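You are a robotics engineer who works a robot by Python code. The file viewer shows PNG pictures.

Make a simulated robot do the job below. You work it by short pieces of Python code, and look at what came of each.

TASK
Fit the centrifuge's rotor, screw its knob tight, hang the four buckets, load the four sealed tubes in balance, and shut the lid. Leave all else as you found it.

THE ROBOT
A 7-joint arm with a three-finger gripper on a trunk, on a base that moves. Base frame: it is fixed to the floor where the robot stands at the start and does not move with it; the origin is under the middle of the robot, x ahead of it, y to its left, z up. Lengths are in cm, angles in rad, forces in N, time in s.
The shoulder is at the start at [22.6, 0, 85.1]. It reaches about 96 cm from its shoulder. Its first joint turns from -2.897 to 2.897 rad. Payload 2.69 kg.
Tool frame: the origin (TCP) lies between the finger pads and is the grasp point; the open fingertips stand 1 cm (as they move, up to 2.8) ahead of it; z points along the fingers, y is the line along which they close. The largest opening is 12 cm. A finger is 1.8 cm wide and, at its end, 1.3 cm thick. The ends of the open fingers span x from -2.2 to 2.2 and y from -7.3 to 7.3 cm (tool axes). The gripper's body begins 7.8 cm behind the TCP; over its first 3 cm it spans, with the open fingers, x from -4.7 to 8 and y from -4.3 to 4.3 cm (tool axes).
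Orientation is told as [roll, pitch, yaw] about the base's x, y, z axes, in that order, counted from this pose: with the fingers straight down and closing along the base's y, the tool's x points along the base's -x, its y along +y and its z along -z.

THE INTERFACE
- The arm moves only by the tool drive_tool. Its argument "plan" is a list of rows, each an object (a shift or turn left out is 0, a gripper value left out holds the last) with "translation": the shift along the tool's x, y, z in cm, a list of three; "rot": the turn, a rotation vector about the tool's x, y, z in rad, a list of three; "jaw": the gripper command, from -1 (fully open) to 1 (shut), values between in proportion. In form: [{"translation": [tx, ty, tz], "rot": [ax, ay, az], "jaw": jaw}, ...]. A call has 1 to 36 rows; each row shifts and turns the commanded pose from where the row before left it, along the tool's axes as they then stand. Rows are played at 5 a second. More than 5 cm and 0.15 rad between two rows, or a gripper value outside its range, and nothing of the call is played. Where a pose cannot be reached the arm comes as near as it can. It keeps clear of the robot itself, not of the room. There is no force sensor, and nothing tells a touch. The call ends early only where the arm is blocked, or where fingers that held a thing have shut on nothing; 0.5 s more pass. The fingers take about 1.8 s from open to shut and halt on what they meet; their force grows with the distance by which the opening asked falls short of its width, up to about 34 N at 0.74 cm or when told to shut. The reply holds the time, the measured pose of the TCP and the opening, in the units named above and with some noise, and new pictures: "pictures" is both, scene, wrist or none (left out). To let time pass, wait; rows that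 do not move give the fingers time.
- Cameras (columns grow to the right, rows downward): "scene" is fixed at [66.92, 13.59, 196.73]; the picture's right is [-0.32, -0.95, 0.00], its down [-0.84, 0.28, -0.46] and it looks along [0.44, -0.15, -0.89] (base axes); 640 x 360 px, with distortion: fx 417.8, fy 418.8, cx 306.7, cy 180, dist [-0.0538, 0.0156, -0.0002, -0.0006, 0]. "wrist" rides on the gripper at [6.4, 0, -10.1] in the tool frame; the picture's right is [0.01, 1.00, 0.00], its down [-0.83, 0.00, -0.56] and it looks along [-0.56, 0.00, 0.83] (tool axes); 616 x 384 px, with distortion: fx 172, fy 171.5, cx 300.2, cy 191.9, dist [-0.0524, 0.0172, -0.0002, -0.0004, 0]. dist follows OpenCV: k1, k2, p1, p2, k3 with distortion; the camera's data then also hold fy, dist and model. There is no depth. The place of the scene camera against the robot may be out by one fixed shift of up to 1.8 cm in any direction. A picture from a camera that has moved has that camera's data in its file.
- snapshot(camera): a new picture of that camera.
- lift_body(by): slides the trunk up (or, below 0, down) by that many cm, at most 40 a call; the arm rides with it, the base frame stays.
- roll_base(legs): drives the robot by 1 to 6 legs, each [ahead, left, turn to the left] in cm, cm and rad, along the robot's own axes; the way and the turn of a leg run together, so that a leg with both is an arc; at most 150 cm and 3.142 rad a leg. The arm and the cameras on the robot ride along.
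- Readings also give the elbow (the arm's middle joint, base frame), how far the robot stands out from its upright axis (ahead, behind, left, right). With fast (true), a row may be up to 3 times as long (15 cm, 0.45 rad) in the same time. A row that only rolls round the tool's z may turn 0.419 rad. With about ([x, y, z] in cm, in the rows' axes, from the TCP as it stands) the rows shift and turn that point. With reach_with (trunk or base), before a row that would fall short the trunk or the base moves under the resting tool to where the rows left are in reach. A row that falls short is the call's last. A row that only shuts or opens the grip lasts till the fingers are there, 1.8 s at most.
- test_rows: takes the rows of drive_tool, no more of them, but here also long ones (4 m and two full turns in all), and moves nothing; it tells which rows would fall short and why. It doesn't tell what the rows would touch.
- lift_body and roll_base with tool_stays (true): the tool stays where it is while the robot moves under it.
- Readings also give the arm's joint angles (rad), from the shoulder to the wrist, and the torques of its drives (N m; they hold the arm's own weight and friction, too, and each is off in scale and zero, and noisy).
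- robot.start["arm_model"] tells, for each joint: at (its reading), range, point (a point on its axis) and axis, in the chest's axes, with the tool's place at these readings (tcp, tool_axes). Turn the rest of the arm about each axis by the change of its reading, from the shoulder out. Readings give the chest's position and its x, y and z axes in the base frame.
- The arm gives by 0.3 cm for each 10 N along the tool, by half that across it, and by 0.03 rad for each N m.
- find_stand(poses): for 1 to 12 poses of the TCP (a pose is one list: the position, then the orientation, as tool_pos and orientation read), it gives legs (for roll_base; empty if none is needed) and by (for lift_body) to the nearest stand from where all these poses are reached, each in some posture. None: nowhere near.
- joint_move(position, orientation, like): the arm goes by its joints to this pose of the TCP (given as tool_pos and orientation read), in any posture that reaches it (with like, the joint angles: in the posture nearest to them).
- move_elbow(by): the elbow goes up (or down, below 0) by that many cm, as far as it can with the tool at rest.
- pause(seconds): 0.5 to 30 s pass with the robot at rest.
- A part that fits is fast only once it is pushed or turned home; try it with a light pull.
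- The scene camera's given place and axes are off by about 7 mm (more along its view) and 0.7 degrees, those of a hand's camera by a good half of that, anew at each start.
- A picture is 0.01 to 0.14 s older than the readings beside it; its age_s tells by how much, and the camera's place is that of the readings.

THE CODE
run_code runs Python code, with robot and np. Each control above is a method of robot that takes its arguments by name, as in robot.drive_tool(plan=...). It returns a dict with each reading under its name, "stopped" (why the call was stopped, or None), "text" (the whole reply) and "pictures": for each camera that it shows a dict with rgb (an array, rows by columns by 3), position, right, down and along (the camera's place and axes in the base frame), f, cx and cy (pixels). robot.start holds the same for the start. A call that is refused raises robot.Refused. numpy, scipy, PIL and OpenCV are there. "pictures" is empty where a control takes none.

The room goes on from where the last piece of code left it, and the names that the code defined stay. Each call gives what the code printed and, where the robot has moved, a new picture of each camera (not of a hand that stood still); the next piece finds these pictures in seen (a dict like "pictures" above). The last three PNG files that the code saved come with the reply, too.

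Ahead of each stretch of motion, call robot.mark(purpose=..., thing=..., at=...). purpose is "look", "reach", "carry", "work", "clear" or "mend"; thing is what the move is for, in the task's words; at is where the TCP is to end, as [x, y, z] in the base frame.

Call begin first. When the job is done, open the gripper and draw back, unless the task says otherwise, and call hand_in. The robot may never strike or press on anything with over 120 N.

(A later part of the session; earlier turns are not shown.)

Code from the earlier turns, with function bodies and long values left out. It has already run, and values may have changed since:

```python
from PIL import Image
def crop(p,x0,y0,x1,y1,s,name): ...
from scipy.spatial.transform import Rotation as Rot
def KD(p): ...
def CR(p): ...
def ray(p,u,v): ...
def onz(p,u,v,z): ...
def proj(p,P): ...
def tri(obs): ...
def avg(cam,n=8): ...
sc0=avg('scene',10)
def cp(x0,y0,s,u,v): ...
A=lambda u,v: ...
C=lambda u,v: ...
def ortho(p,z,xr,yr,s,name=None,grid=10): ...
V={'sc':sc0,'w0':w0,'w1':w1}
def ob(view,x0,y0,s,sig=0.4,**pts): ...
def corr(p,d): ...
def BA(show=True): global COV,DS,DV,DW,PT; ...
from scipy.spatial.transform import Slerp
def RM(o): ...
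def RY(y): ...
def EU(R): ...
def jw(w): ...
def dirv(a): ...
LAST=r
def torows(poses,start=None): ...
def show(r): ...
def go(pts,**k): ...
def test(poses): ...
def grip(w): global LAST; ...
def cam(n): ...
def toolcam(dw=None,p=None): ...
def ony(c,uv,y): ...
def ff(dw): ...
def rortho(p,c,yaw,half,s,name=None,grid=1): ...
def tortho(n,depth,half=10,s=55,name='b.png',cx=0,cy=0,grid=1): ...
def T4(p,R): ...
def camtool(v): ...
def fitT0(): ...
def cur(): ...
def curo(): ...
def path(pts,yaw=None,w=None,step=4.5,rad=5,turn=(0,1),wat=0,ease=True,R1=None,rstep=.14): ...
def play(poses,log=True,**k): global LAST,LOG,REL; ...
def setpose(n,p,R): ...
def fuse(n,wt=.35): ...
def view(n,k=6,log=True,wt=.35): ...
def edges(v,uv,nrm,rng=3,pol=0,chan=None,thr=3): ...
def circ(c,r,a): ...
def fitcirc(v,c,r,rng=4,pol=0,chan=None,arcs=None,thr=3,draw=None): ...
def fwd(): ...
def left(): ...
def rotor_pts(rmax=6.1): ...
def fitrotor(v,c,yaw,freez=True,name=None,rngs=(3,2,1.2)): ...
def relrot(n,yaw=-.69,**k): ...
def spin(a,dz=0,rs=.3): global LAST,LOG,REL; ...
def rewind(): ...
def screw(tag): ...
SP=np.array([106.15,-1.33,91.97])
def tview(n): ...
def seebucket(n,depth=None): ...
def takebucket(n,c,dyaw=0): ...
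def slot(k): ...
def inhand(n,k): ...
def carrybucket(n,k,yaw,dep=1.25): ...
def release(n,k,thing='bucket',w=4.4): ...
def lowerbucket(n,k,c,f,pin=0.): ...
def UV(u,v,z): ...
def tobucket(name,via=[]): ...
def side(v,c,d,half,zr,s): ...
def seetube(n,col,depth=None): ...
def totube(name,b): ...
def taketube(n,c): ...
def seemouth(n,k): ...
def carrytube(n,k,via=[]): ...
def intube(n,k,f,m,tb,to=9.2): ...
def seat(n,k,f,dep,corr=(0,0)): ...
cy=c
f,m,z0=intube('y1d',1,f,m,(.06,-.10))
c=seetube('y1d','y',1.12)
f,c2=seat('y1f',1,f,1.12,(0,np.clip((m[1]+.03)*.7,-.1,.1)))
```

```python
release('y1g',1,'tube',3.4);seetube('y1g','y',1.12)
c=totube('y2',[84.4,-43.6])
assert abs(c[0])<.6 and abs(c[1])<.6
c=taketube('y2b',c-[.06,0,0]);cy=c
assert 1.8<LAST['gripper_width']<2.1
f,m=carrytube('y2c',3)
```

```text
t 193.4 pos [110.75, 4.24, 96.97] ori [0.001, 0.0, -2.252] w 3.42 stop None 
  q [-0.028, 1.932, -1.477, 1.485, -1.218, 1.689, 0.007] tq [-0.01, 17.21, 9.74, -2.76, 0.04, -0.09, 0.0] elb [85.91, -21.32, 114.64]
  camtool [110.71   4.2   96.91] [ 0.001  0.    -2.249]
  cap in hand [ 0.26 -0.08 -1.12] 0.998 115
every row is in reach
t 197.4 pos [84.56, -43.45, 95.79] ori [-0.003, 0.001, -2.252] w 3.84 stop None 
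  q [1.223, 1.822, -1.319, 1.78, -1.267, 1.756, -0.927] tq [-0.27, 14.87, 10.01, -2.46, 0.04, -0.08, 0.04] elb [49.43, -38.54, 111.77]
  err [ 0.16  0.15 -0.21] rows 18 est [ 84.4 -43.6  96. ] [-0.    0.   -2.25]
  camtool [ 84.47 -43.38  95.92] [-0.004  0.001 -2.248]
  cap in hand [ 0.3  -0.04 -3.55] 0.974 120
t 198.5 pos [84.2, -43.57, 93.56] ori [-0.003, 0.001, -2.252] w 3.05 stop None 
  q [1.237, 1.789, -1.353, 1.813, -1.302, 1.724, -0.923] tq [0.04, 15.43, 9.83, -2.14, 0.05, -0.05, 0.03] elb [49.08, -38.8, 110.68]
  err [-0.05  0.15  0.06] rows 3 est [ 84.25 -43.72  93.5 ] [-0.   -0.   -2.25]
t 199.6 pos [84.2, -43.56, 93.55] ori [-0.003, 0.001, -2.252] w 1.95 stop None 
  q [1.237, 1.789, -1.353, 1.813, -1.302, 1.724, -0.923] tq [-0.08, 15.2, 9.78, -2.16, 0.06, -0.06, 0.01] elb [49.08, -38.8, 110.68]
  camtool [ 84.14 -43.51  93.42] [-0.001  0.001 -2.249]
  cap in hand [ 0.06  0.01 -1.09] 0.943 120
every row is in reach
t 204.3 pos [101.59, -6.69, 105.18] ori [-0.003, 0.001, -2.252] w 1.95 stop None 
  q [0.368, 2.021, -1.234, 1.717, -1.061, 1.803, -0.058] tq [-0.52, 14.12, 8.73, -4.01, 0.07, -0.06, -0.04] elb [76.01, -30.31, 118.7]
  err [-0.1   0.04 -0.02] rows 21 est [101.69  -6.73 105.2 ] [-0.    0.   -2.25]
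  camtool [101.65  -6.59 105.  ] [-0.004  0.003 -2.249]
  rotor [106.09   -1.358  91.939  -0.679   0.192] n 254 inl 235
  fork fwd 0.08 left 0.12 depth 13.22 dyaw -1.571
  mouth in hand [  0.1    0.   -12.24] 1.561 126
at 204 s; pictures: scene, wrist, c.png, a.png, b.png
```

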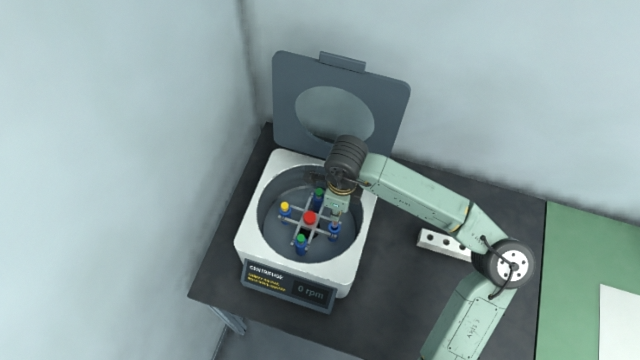

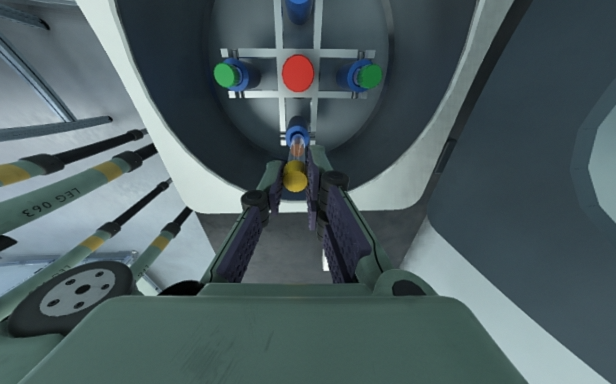

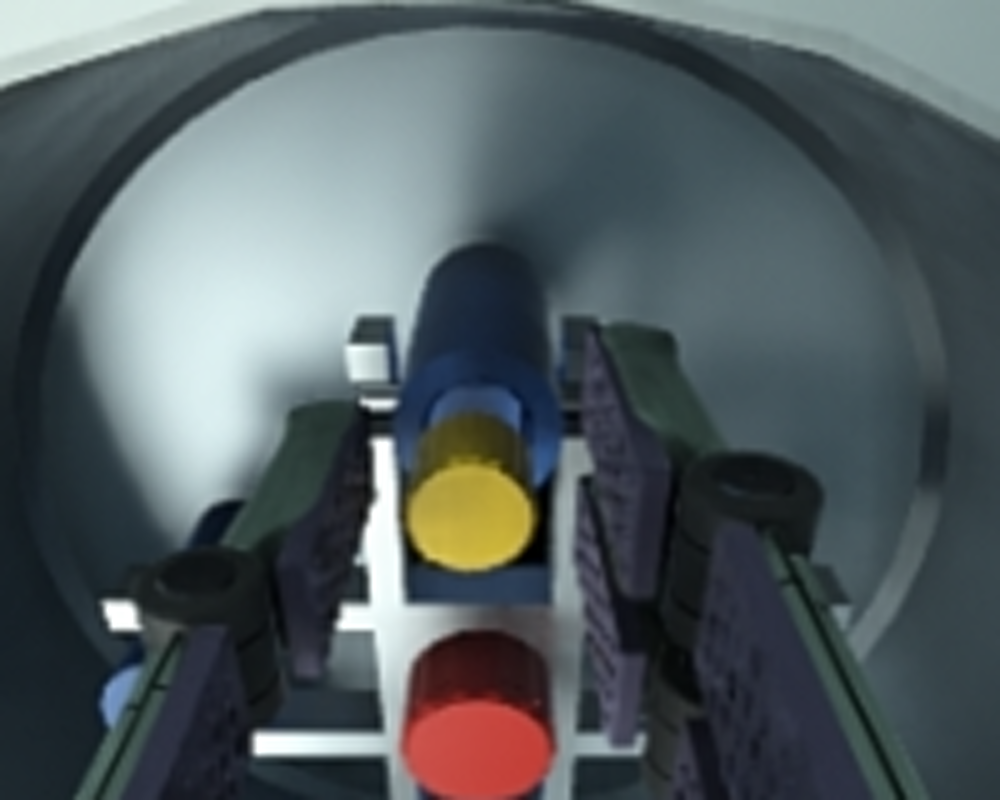

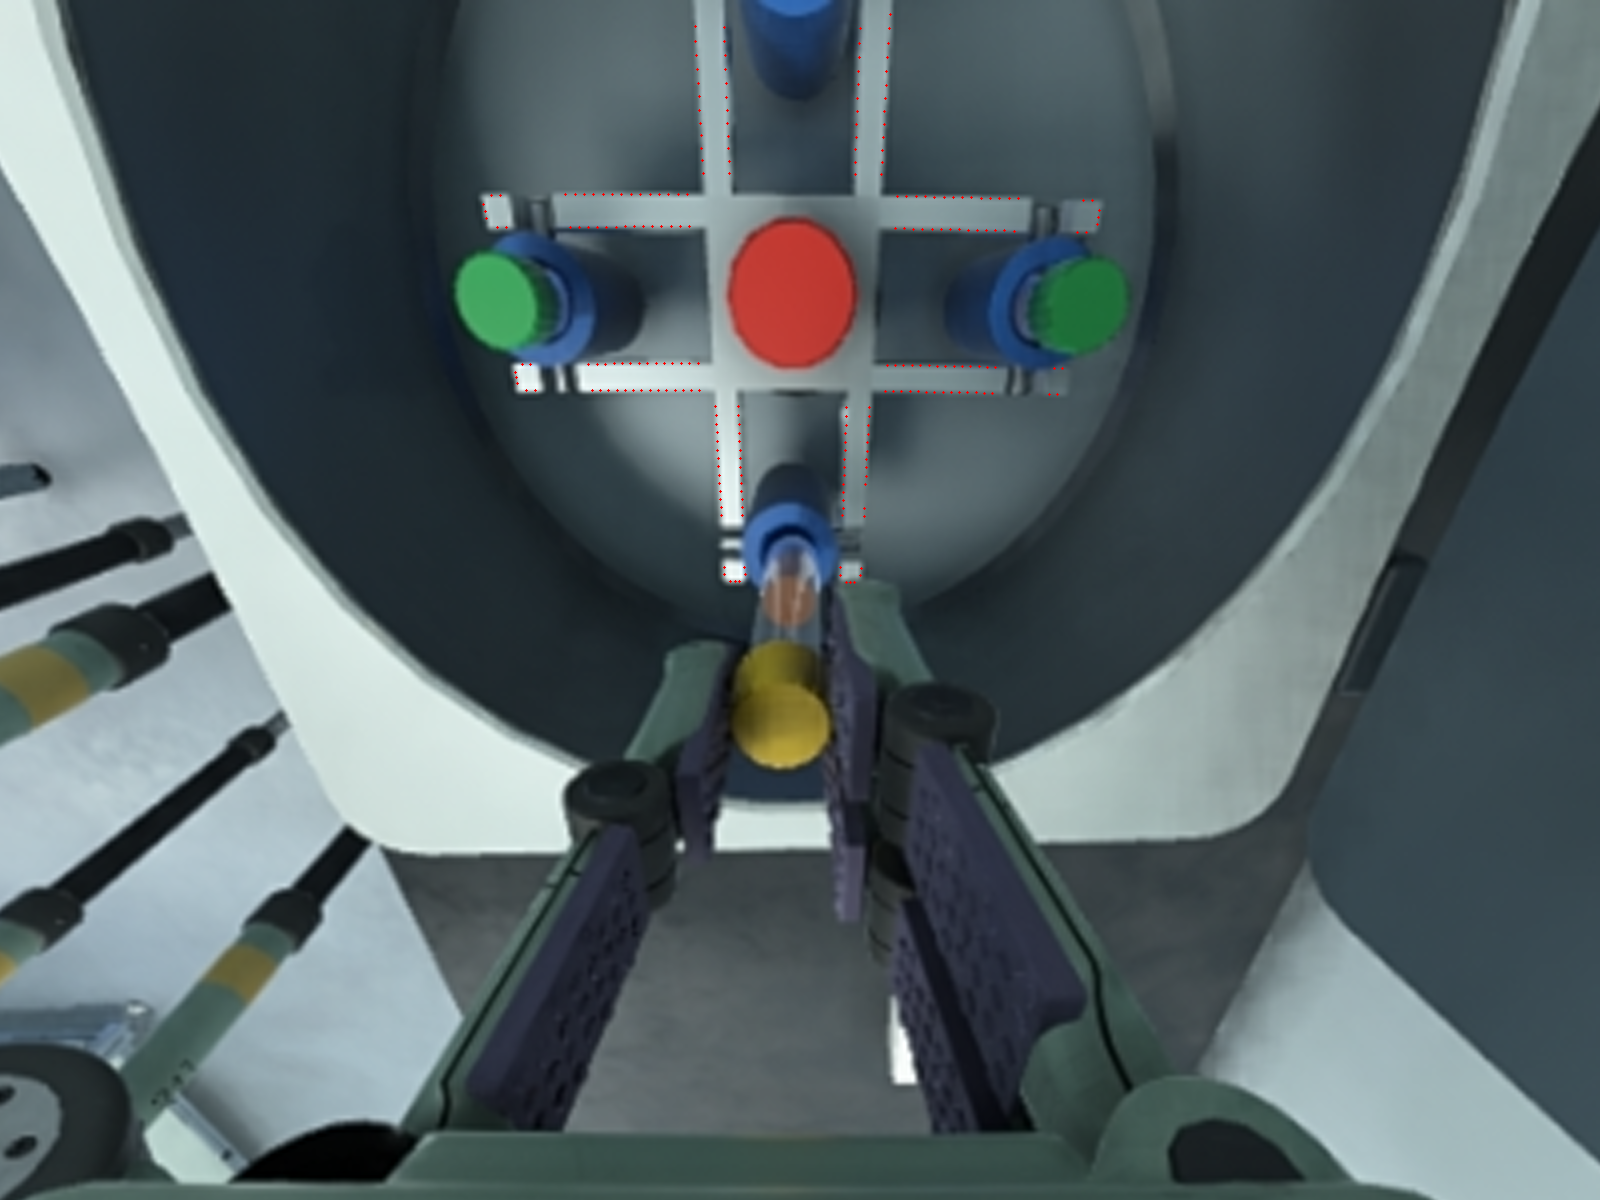

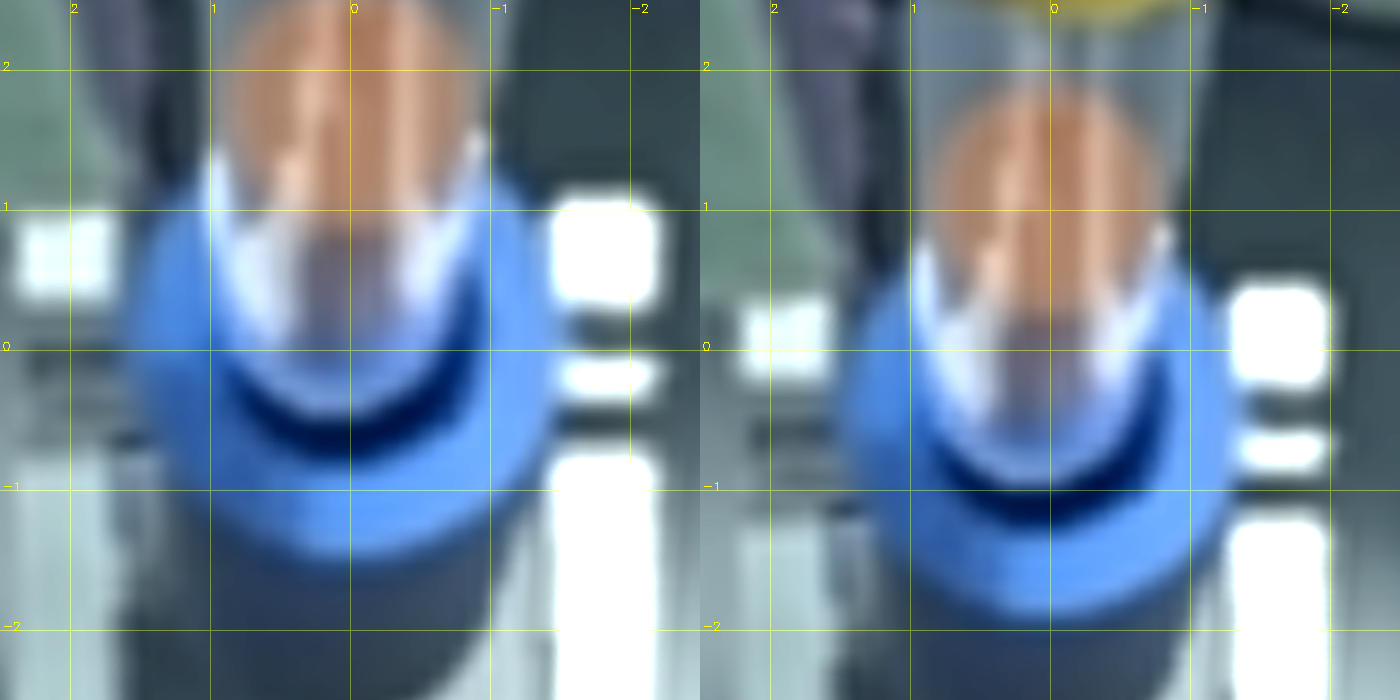

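```python
m[1]=.04
f,m,z0=intube('y2d',3,f,m,(-.03,.12))
c=seetube('y2d','y',1.09)
assert abs(c[0]-cy[0])<.1 and LAST['joint torques'][2]>8.2
f[2]=cur()[0][2]-z0
f,c2=seat('y2f',3,f,1.09,(0,np.clip((m[1]-.03)*.7,-.1,.1)))
```

```text
t 205.7 pos [101.5, -6.57, 101.28] ori [-0.003, 0.001, -2.252] w 1.95 stop None 
  q [0.386, 1.974, -1.279, 1.796, -1.105, 1.742, -0.033] tq [-0.28, 13.63, 9.34, -3.58, 0.02, -0.13, 0.01] elb [76.07, -31.35, 117.15]
  err [-0.05  0.2   0.1 ] rows 5 est [101.55  -6.77 101.18] [-0.    0.   -2.25]
  camtool [101.43  -6.56 101.27] [-0.003 -0.    -2.249]
  rotor [106.077  -1.391  91.927  -0.679   0.118] n 236 inl 228
  fork fwd 0.01 left 0.23 depth 9.29 dyaw -1.570
  mouth in hand [ 0.02  0.13 -8.31] 1.557 121
  cap in hand [ 0.07  0.02 -1.09] 0.944 120
t 207.3 pos [101.69, -6.63, 97.04] ori [-0.001, 0.001, -2.252] w 1.95 stop None 
  q [0.394, 1.927, -1.337, 1.862, -1.161, 1.679, -0.012] tq [-0.09, 13.15, 9.24, -2.95, 0.18, -0.13, -0.03] elb [76.4, -31.94, 114.93]
  err [0.09 0.19 0.02] rows 6 est [101.61  -6.82  97.02] [-0.    0.   -2.25]
  camtool [101.46  -6.59  97.06] [-0.     0.001 -2.249]
  rotor [106.175  -1.453  91.93   -0.687   0.161] n 201 inl 197
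  fork fwd 0.01 left 0.19 depth 5.10 dyaw 1.564
  cap in hand [ 0.08  0.02 -1.09] 0.937 120
at 207 s; pictures: scene, wrist, a.png, b.png
```

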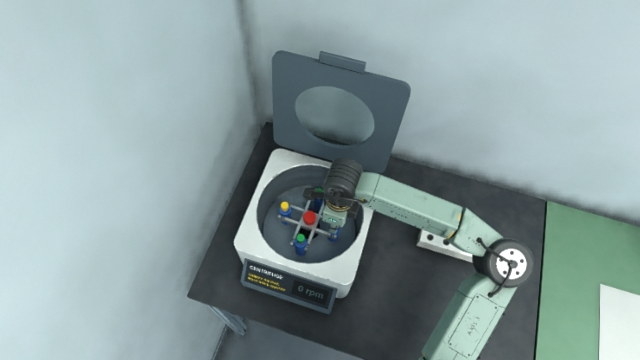

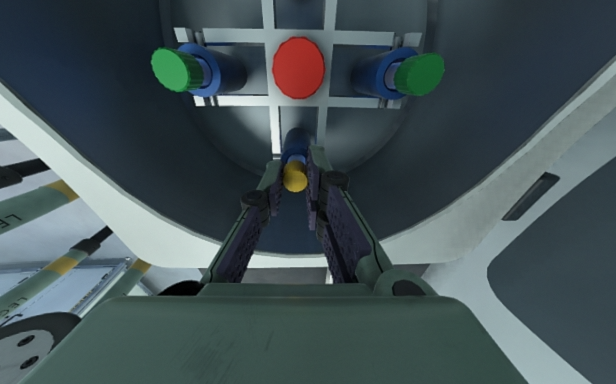

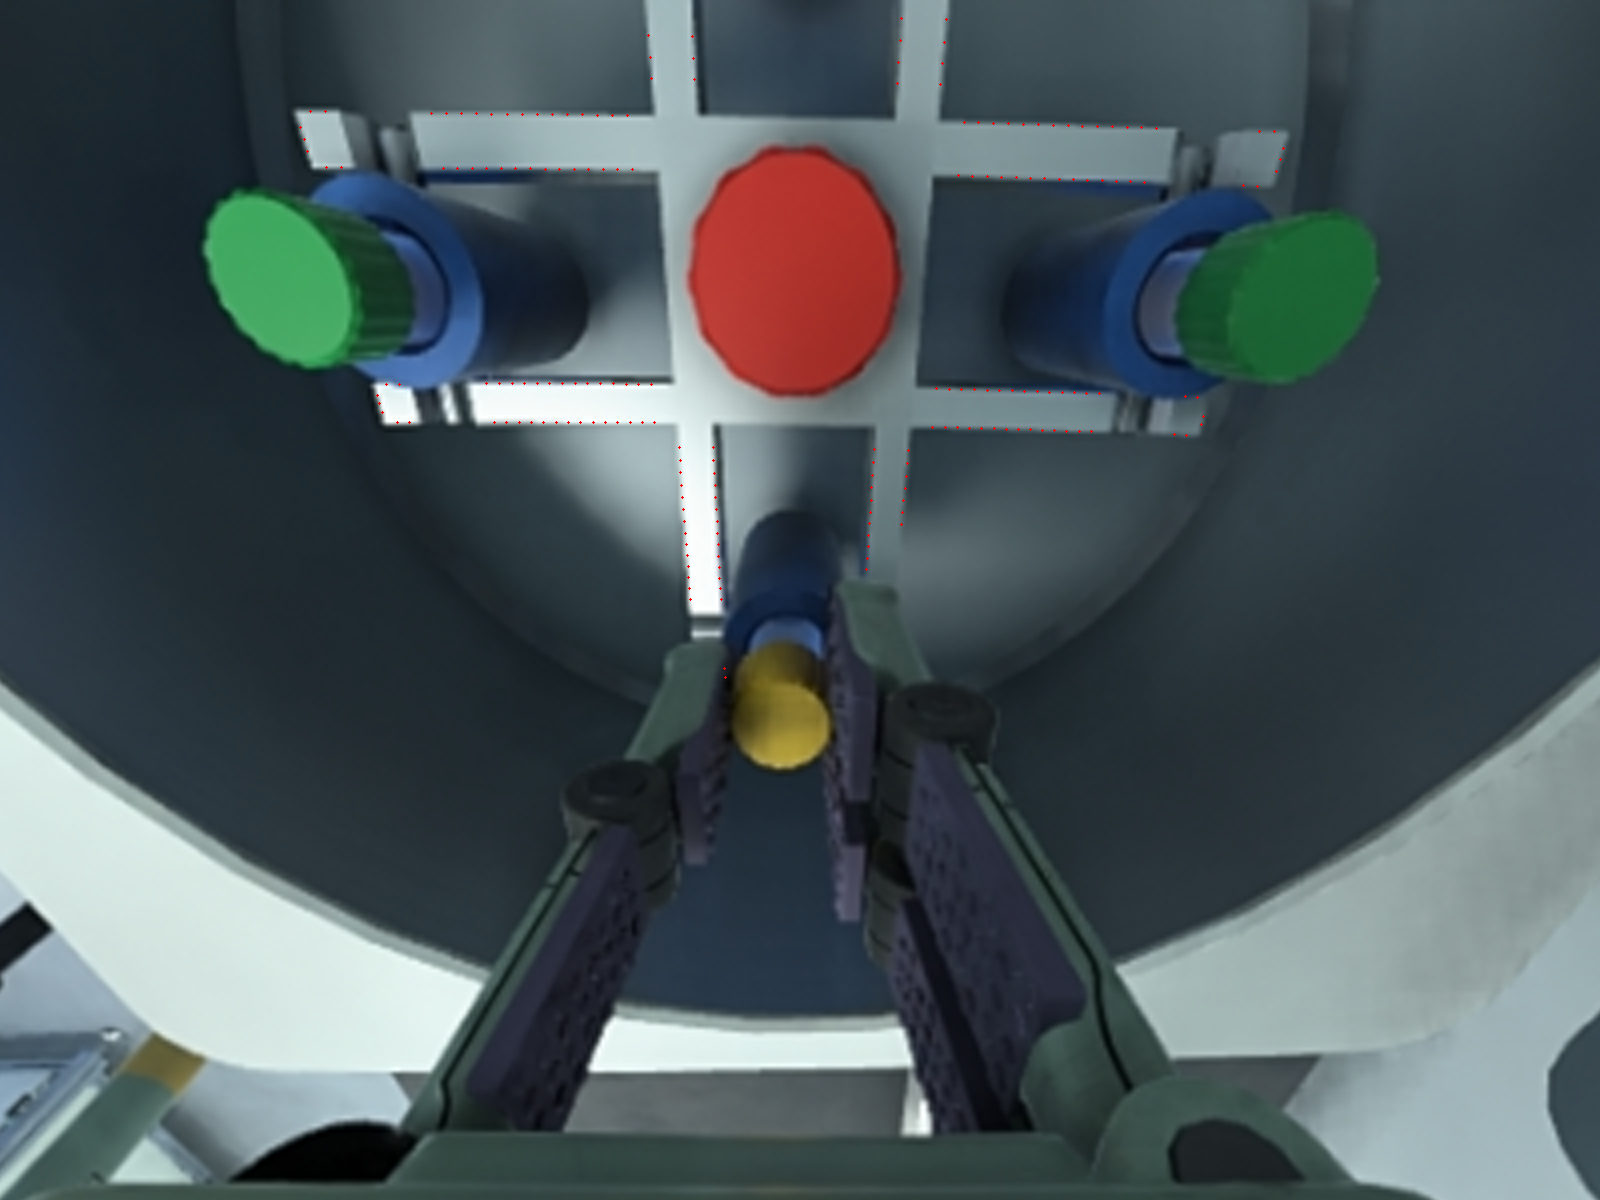

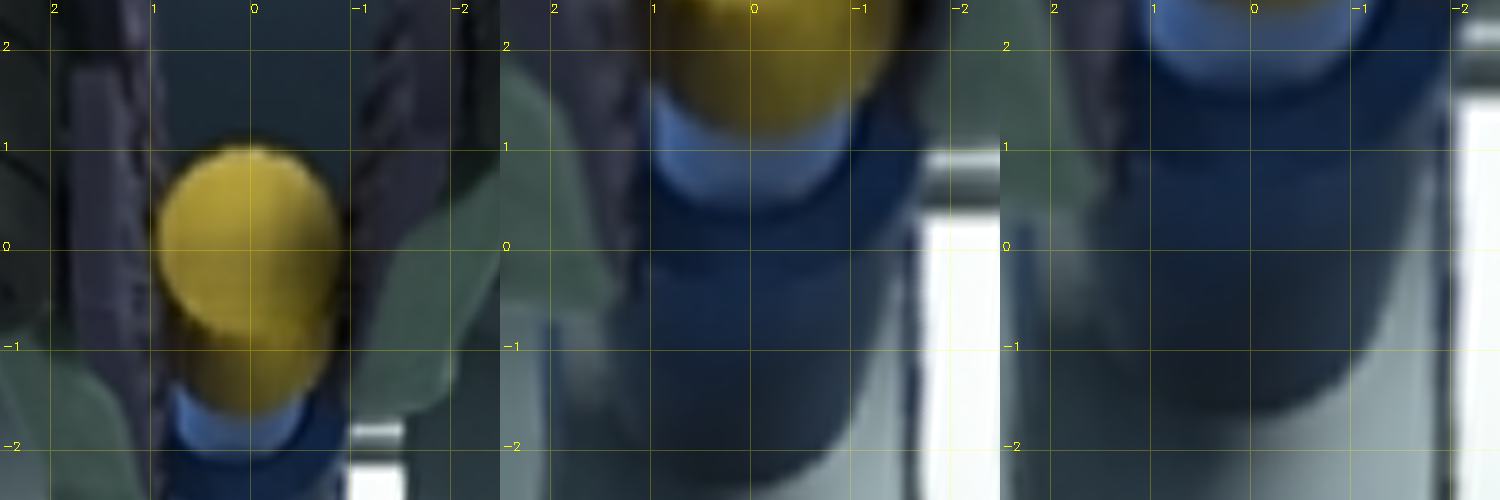

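```python
a=rortho(cam('y1c'),[SP[0],SP[1],97.5],-.645,22,20,None,2);b=rortho(cam('sc'),[SP[0],SP[1],97.5],-.645,22,20,None,2)
Image.fromarray(np.hstack([a,b])).save('a.png')
Image.fromarray(np.vstack([np.hstack([V[n]['rgb'] for n in ns]) for ns in(('g2c','b1c'),('w10','y1c'),('w1','b3c'))])).save('b.png')
crop(sc0,305,40,380,85,16,'c.png')
```

```text
at 207 s; pictures: a.png, b.png, c.png
```

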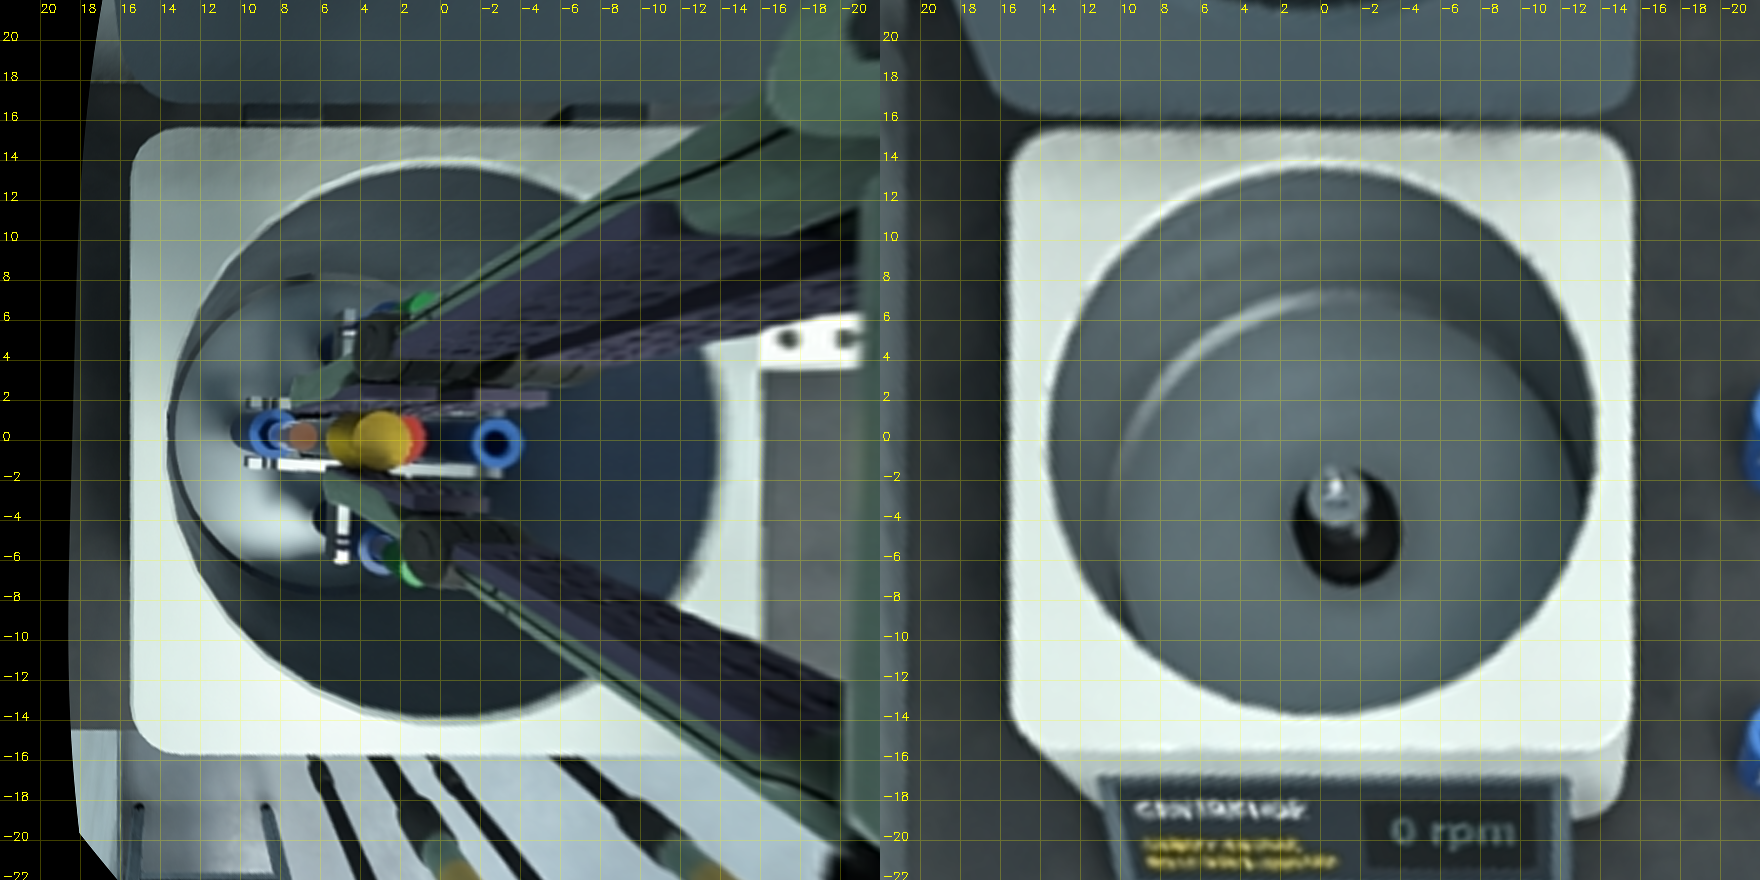

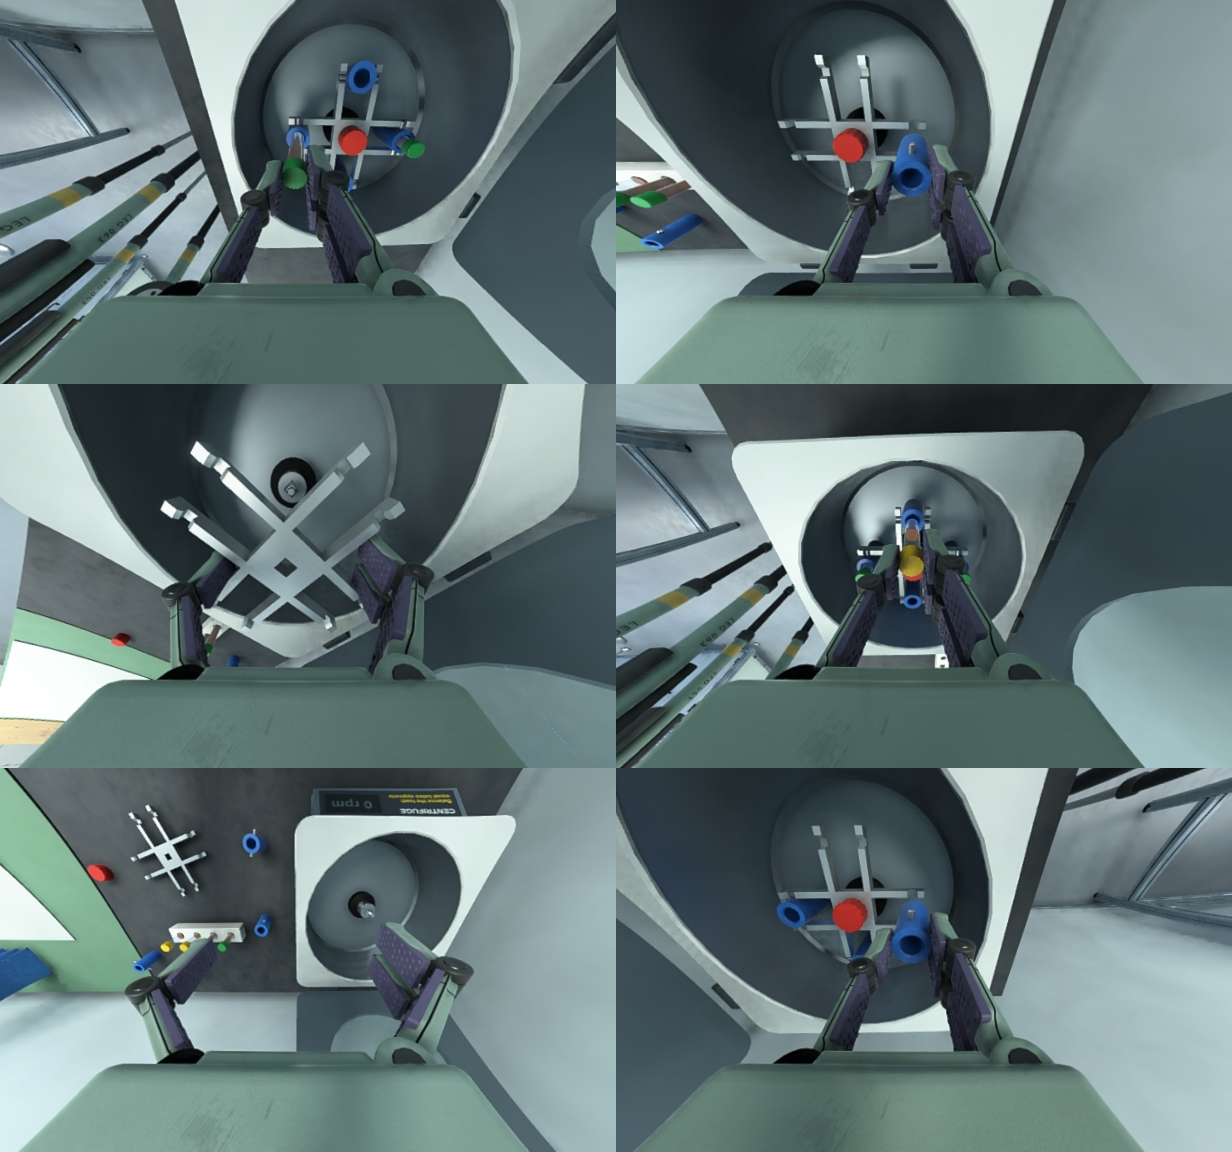

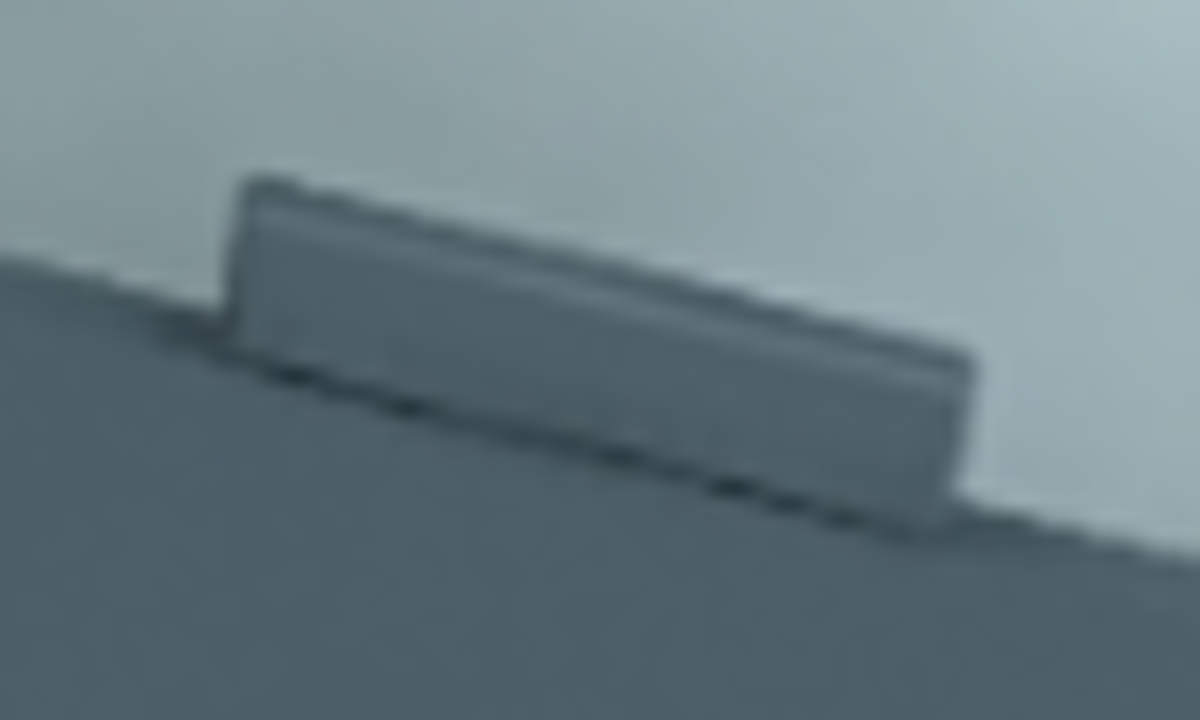

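```python
YC=-.645;EA=dirv(YC);EB=dirv(YC+np.pi/2);C0=np.array([106.12,-1.35,0])
def Lw(a,b,z): return C0+a*EA+b*EB+[0,0,z]
def loc(P): P=np.array(P)-C0;return np.array([P@EA,P@EB,P[2]])
def onb(v,u_,v_,b):
    o,d=ray(v,u_,v_);return loc(o+d*(b-(o-C0)@EB)/(d@EB))
cs=cam('sc');print(loc(cs['position']))
for uv in[(131,190),(134,350),(138,500),(141,640)]: print('scL',onb(cs,*cp(250,30,6,*uv),15.6).round(2))
for uv in[(962,385),(900,575),(828,810)]: print('scR',onb(cs,*cp(250,30,6,*uv),-15.6).round(2))
def linefit(n,p0,p1,b):
    t=np.linspace(0,1,30)[:,None];uv=np.array(p0)*(1-t)+np.array(p1)*t;d=np.subtract(p1,p0);nr=np.array([d[1],-d[0]])/np.hypot(*d)
    e,ok=edges(V[n],uv,np.tile(nr,(30,1)),6);P=np.array([onb(cam(n),*q,b) for q in e[ok]])
    k=np.polyfit(P[:,2]-98,P[:,0],1);print(n,'lean deg',np.degrees(np.arctan(k[0])).round(1),'a at z98',k[1].round(2),'z',P[[0,-1],2].round(1))
linefit('g2c',(462,262),(580,378),-15.6);linefit('y2c',(434,230),(598,380),-15.6);linefit('y2f',(495,288),(595,380),-15.6)
# side view of the hinge
ims=[]
for n,b in(('y1c',9.8),('g2c',-9.8),('y2f',-9.8),('y1f',9.8),('b2f',5.8)):
    ims.append(np.clip(side(cam(n),Lw(16.5,b,0),EA,3,(95,101),55)*1.5,0,255).astype(np.uint8))
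Image.fromarray(np.hstack(ims)).save('a.png')
for nm,uv in dict(tipL=(255,215),tipR=(962,392),backL=(248,172),backR=(975,352),baseL=(232,355),baseR=(940,545)).items():
    o,d=ray(cs,*cp(305,40,16,*uv));print(nm,[loc(o+d*(z-o[2])/d[2]).round(1) for z in(127,130,133)])
```

```text
[-40.90628439 -12.59589903 196.55876582]
scL [ 19.71  15.6  126.52]
scL [ 18.48  15.6  118.84]
scL [ 17.28  15.6  110.53]
scL [ 15.93  15.6  101.81]
scR [ 19.7  -15.6  127.42]
scR [ 18.1  -15.6  118.05]
scR [ 12.1 -15.6 110. ]
g2c lean deg 7.9 a at z98 15.24 z [101.6 111.7]
y2c lean deg 8.0 a at z98 15.21 z [101.5 112.5]
y2f lean deg 4.9 a at z98 15.61 z [100.4 104.8]
tipL [array([ 25.1,   5.8, 127. ]), array([ 22.2,   5. , 130. ]), array([ 19.4,   4.2, 133. ])]
tipR [array([ 25.1,  -4.4, 127. ]), array([ 22.2,  -4.8, 130. ]), array([ 19.4,  -5.1, 133. ])]
backL [array([ 25.8,   6.2, 127. ]), array([ 23. ,   5.4, 130. ]), array([ 20.1,   4.6, 133. ])]
backR [array([ 25.8,  -4.4, 127. ]), array([ 22.9,  -4.8, 130. ]), array([ 20.1,  -5.1, 133. ])]
baseL [array([ 22.5,   5.4, 127. ]), array([ 19.7,   4.6, 130. ]), array([ 17. ,   3.8, 133. ])]
baseR [array([ 22.3,  -4.8, 127. ]), array([ 19.6,  -5.2, 130. ]), array([ 16.8,  -5.5, 133. ])]
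at 207 s; pictures: a.png
```

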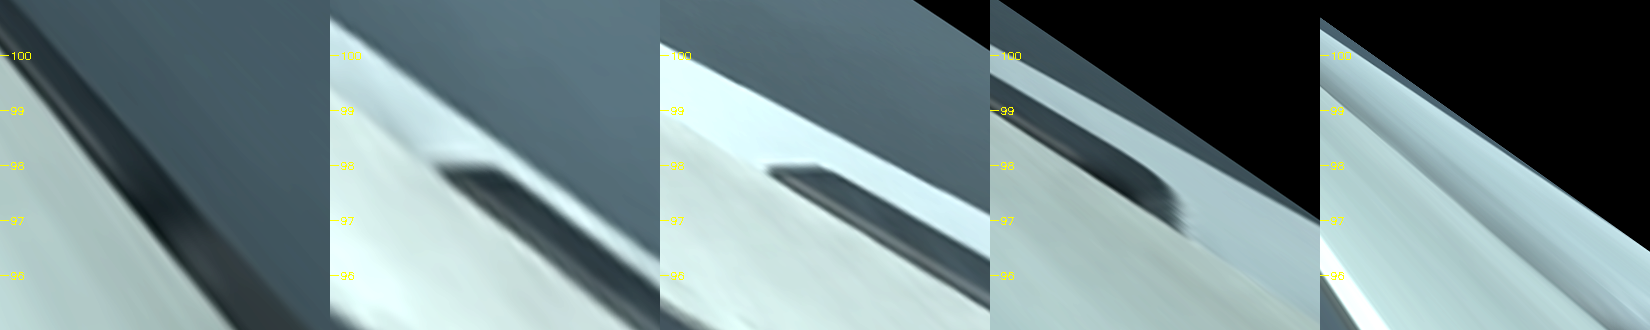

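```python
release('y2g',3,'tube',3.4)
HA,HZ=16.2,98.25;UP=np.array([0,0,1.])
def lidpose(th,b,r=24.,off=0.):
    th=np.radians(th);er=-np.cos(th)*EA+np.sin(th)*UP;en=np.cross(EB,er)
    return Lw(HA,b,HZ)+r*er+off*en,np.c_[er,en,EB]
def spath(pts,Rend,turn=(0,1),**k):
    """as path, but the turn goes the shortest way to Rend"""
    p,R=cur();ang=Rot.from_matrix(R.T@Rend).magnitude();o=curo()
    ps=path(pts,R1=o+[0,0,max(ang,1e-6)],turn=turn,**k);sl=Slerp([0,1],Rot.from_matrix([R,Rend]))
    return [(q,sl(float(np.clip(Rot.from_matrix(R.T@Q).magnitude()/max(ang,1e-6),0,1))).as_matrix(),j) for q,Q,j in ps]
g,Rg=lidpose(97.8,-16.8);pre=lidpose(97.8,-21.5)[0]
robot.mark(purpose='reach',thing='lid',at=[float(x) for x in g])
p=cur()[0]
ps=spath([[p[0],p[1],104],Lw(6,-22,114),lidpose(97.8,-24)[0],pre],Rg,turn=(.12,.88),w=6,wat=.2,rad=6)
t=robot.test_rows(plan=torows(ps+[(g,Rg,None)]+[lidpose(a,-16.8)+(None,) for a in np.linspace(90,4,12)]))['text'];print(len(ps),t);assert 'every row' in t
play(ps)
view('L0');crop(V['L0'],0,0,616,384,2,'a.png');V['sc2']=avg('scene',8);crop(V['sc2'],255,160,365,270,9,'b.png')
```

```text
t 208.1 pos [101.7, -6.63, 97.03] ori [-0.001, 0.001, -2.252] w 3.4 stop None 
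  q [0.394, 1.927, -1.337, 1.862, -1.161, 1.679, -0.012] tq [-0.03, 14.01, 9.53, -3.34, 0.04, -0.05, -0.02] elb [76.4, -31.94, 114.93]
  camtool [101.47  -6.59  97.05] [-0.     0.001 -2.249]
17 every row is in reach
t 212.0 pos [108.95, -30.13, 122.08] ori [-1.576, 1.432, 2.493] w 6.0 stop None 
  q [0.604, 1.388, -0.654, 1.295, -0.824, 1.323, -0.625] tq [0.39, 19.84, 7.12, 3.79, 1.14, -1.29, 0.0] elb [69.81, -38.33, 98.27]
  err [0.21 0.1  0.05] rows 17 est [108.75 -30.23 122.03] [-1.571  1.435 -3.786]
  camtool [108.81 -30.05 122.16] [-1.582  1.436  2.487]
at 212 s; pictures: scene, wrist, c.png, a.png, b.png
```

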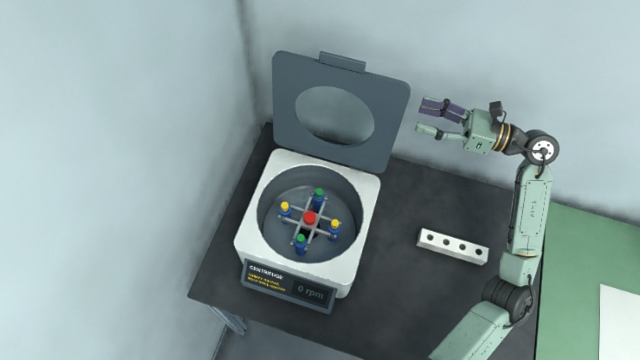

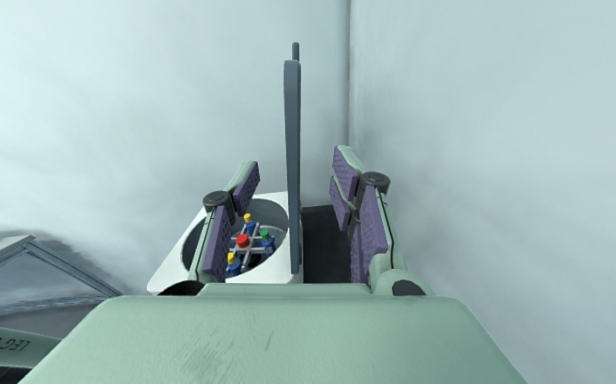

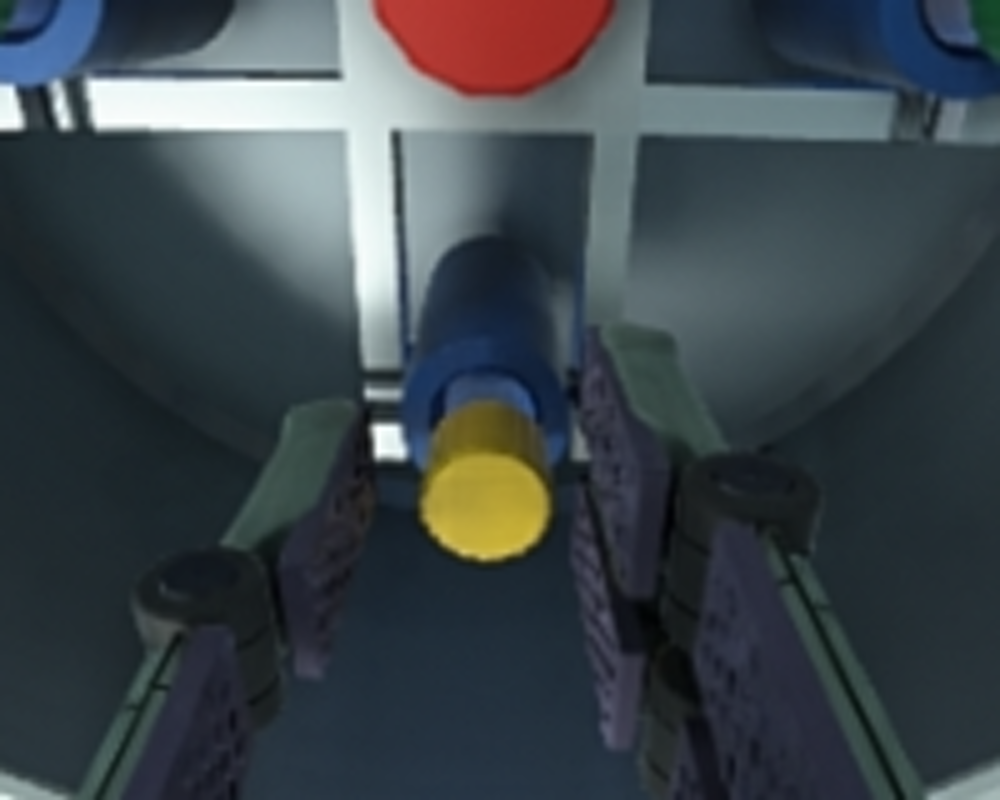

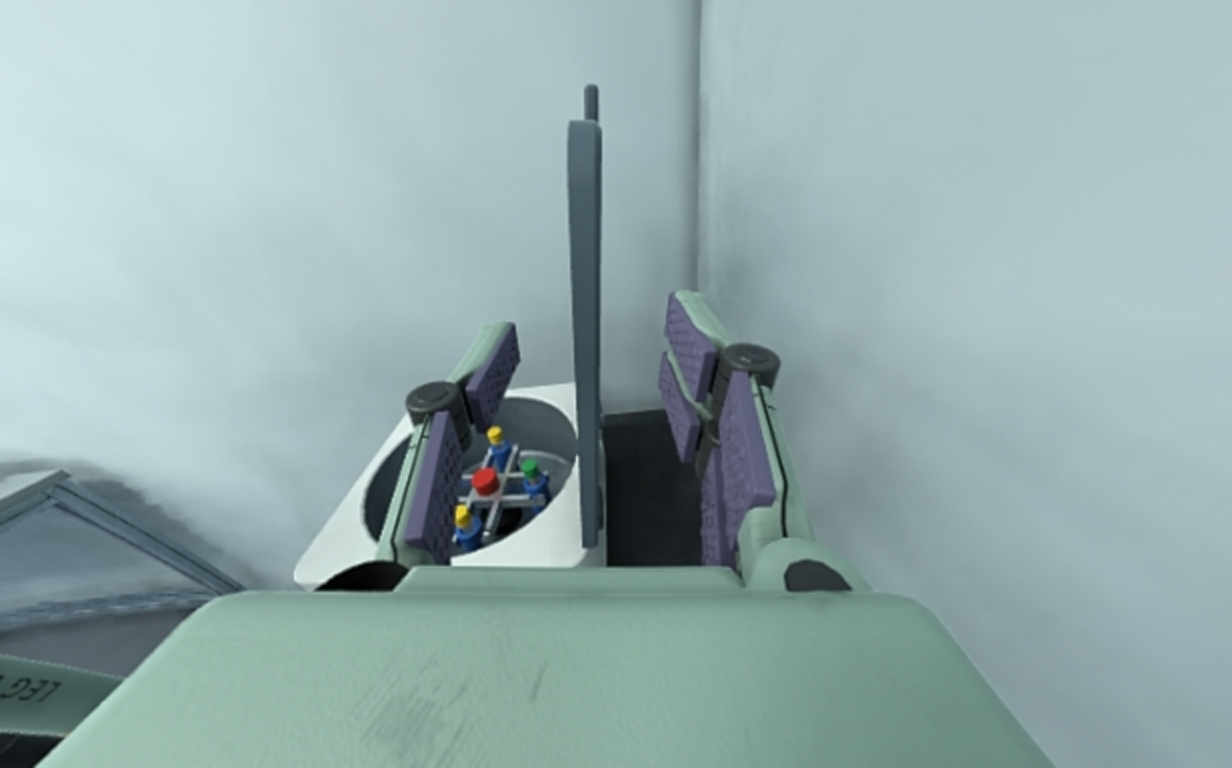

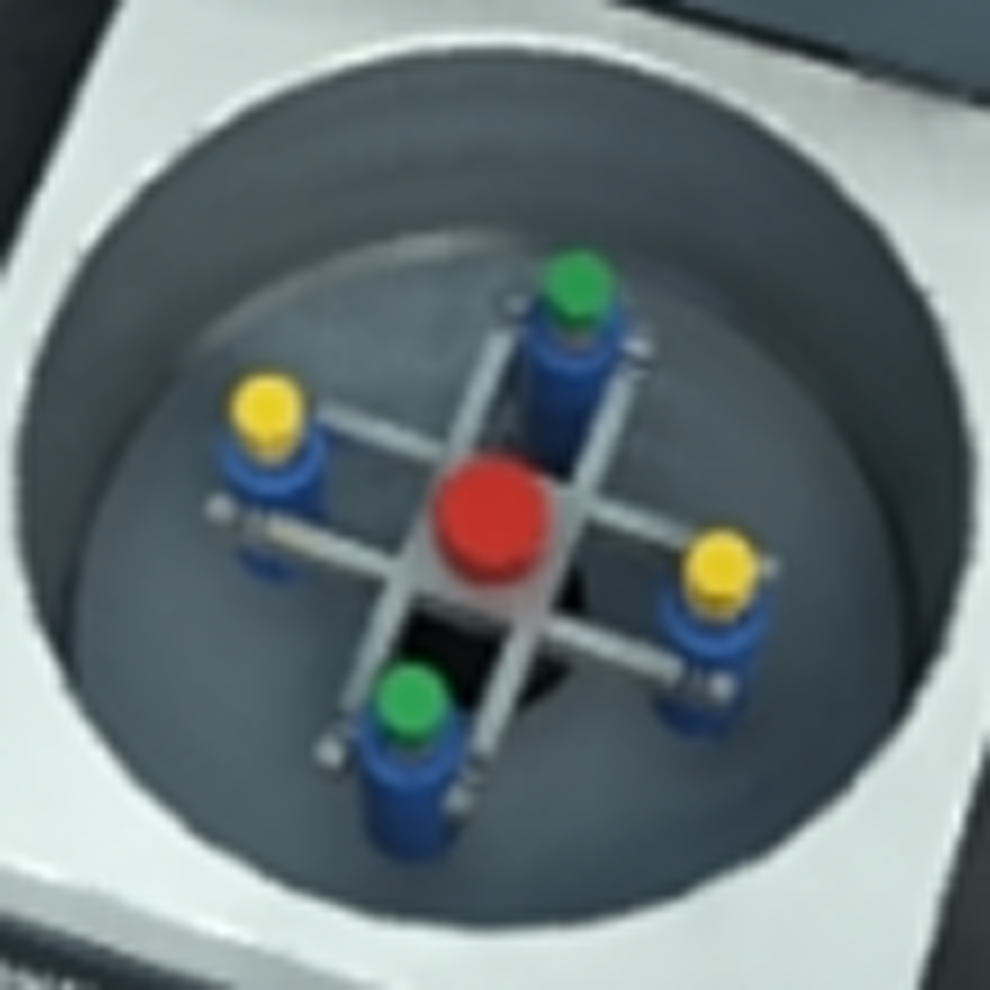

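```python
tv=tview('L0');ortho(tv,-5.9,(-12,28),(-6,6),28,'a.png',2)
for x in(-4,0,6,12,18):
    out=[]
    for y,s in((-.8,-1),(.45,1)):
        uv=proj(tv,[[x,y,-5.9]]);e,ok=edges(V['L0'],uv,np.array([[s,0.]]),3,1);out.append(onz(tv,*e[0],-5.9)[1].round(2))
    print(x,out)
```

```text
-4 [np.float64(-0.99), np.float64(0.39)]
0 [np.float64(-1.01), np.float64(0.37)]
6 [np.float64(-1.02), np.float64(0.51)]
12 [np.float64(-0.99), np.float64(0.32)]
18 [np.float64(-0.98), np.float64(0.72)]
at 212 s; pictures: a.png
```

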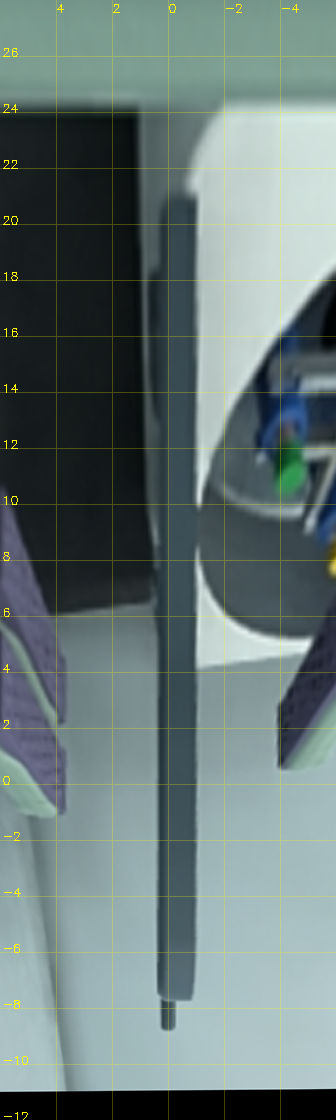

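```python
HA=15.9
g,Rg=lidpose(97.8,-16.7)
play([lidpose(97.8,b)+(jw(3.2),) for b in(-20.6,-19.4,-18.2,-17.2,-16.7)])
grip(2.0)
robot.mark(purpose='work',thing='lid',at=[float(x) for x in lidpose(4,-16.7)[0]])
def arc(a0,a1,b=-16.7,st=4.5):
    n=int(np.ceil(abs(a1-a0)/st))+1;s=np.linspace(0,1,n+1)[1:];s=.5*s+.5*(3*s**2-2*s**3)
    return [lidpose(a0+(a1-a0)*t,b)+(None,) for t in s]
play(arc(97.8,58),log=False)
view('L1',log=False,wt=1);ortho(tview('L1'),-1.1,(-9,14),(-5,5),45,'a.png',1);
```

```text
t 213.3 pos [111.48, -26.09, 122.01] ori [-1.572, 1.434, 2.498] w 3.22 stop None 
  q [0.559, 1.382, -0.686, 1.351, -0.859, 1.236, -0.595] tq [0.38, 19.51, 7.81, 3.58, 1.11, -1.36, 0.0] elb [71.16, -37.41, 97.91]
  err [ 0.09  0.12 -0.02] rows 5 est [111.39 -26.21 122.03] [-1.571  1.435 -3.786]
t 213.8 pos [111.46, -26.12, 122.01] ori [-1.572, 1.434, 2.498] w 2.0 stop None 
  q [0.559, 1.382, -0.686, 1.351, -0.859, 1.236, -0.597] tq [-0.08, 20.46, 7.87, 3.42, 1.17, -1.27, -0.07] elb [71.3, -37.48, 97.93]
t 216.2 pos [98.51, -16.29, 118.63] ori [1.573, 1.017, -0.648] w 2.0 stop None 
  q [0.744, 1.101, -0.623, 2.023, -1.026, 1.129, -0.909] tq [0.25, 14.23, 6.49, 0.46, 0.62, -1.71, -0.05] elb [64.26, -37.15, 88.37]
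  err [-0.11  0.32  0.03] rows 10 est [ 98.62 -16.61 118.6 ] [ 1.571  1.012 -0.645]
  camtool [ 98.32 -16.2  118.63] [ 1.574  1.012 -0.646]
at 216 s; pictures: scene, wrist, a.png
```

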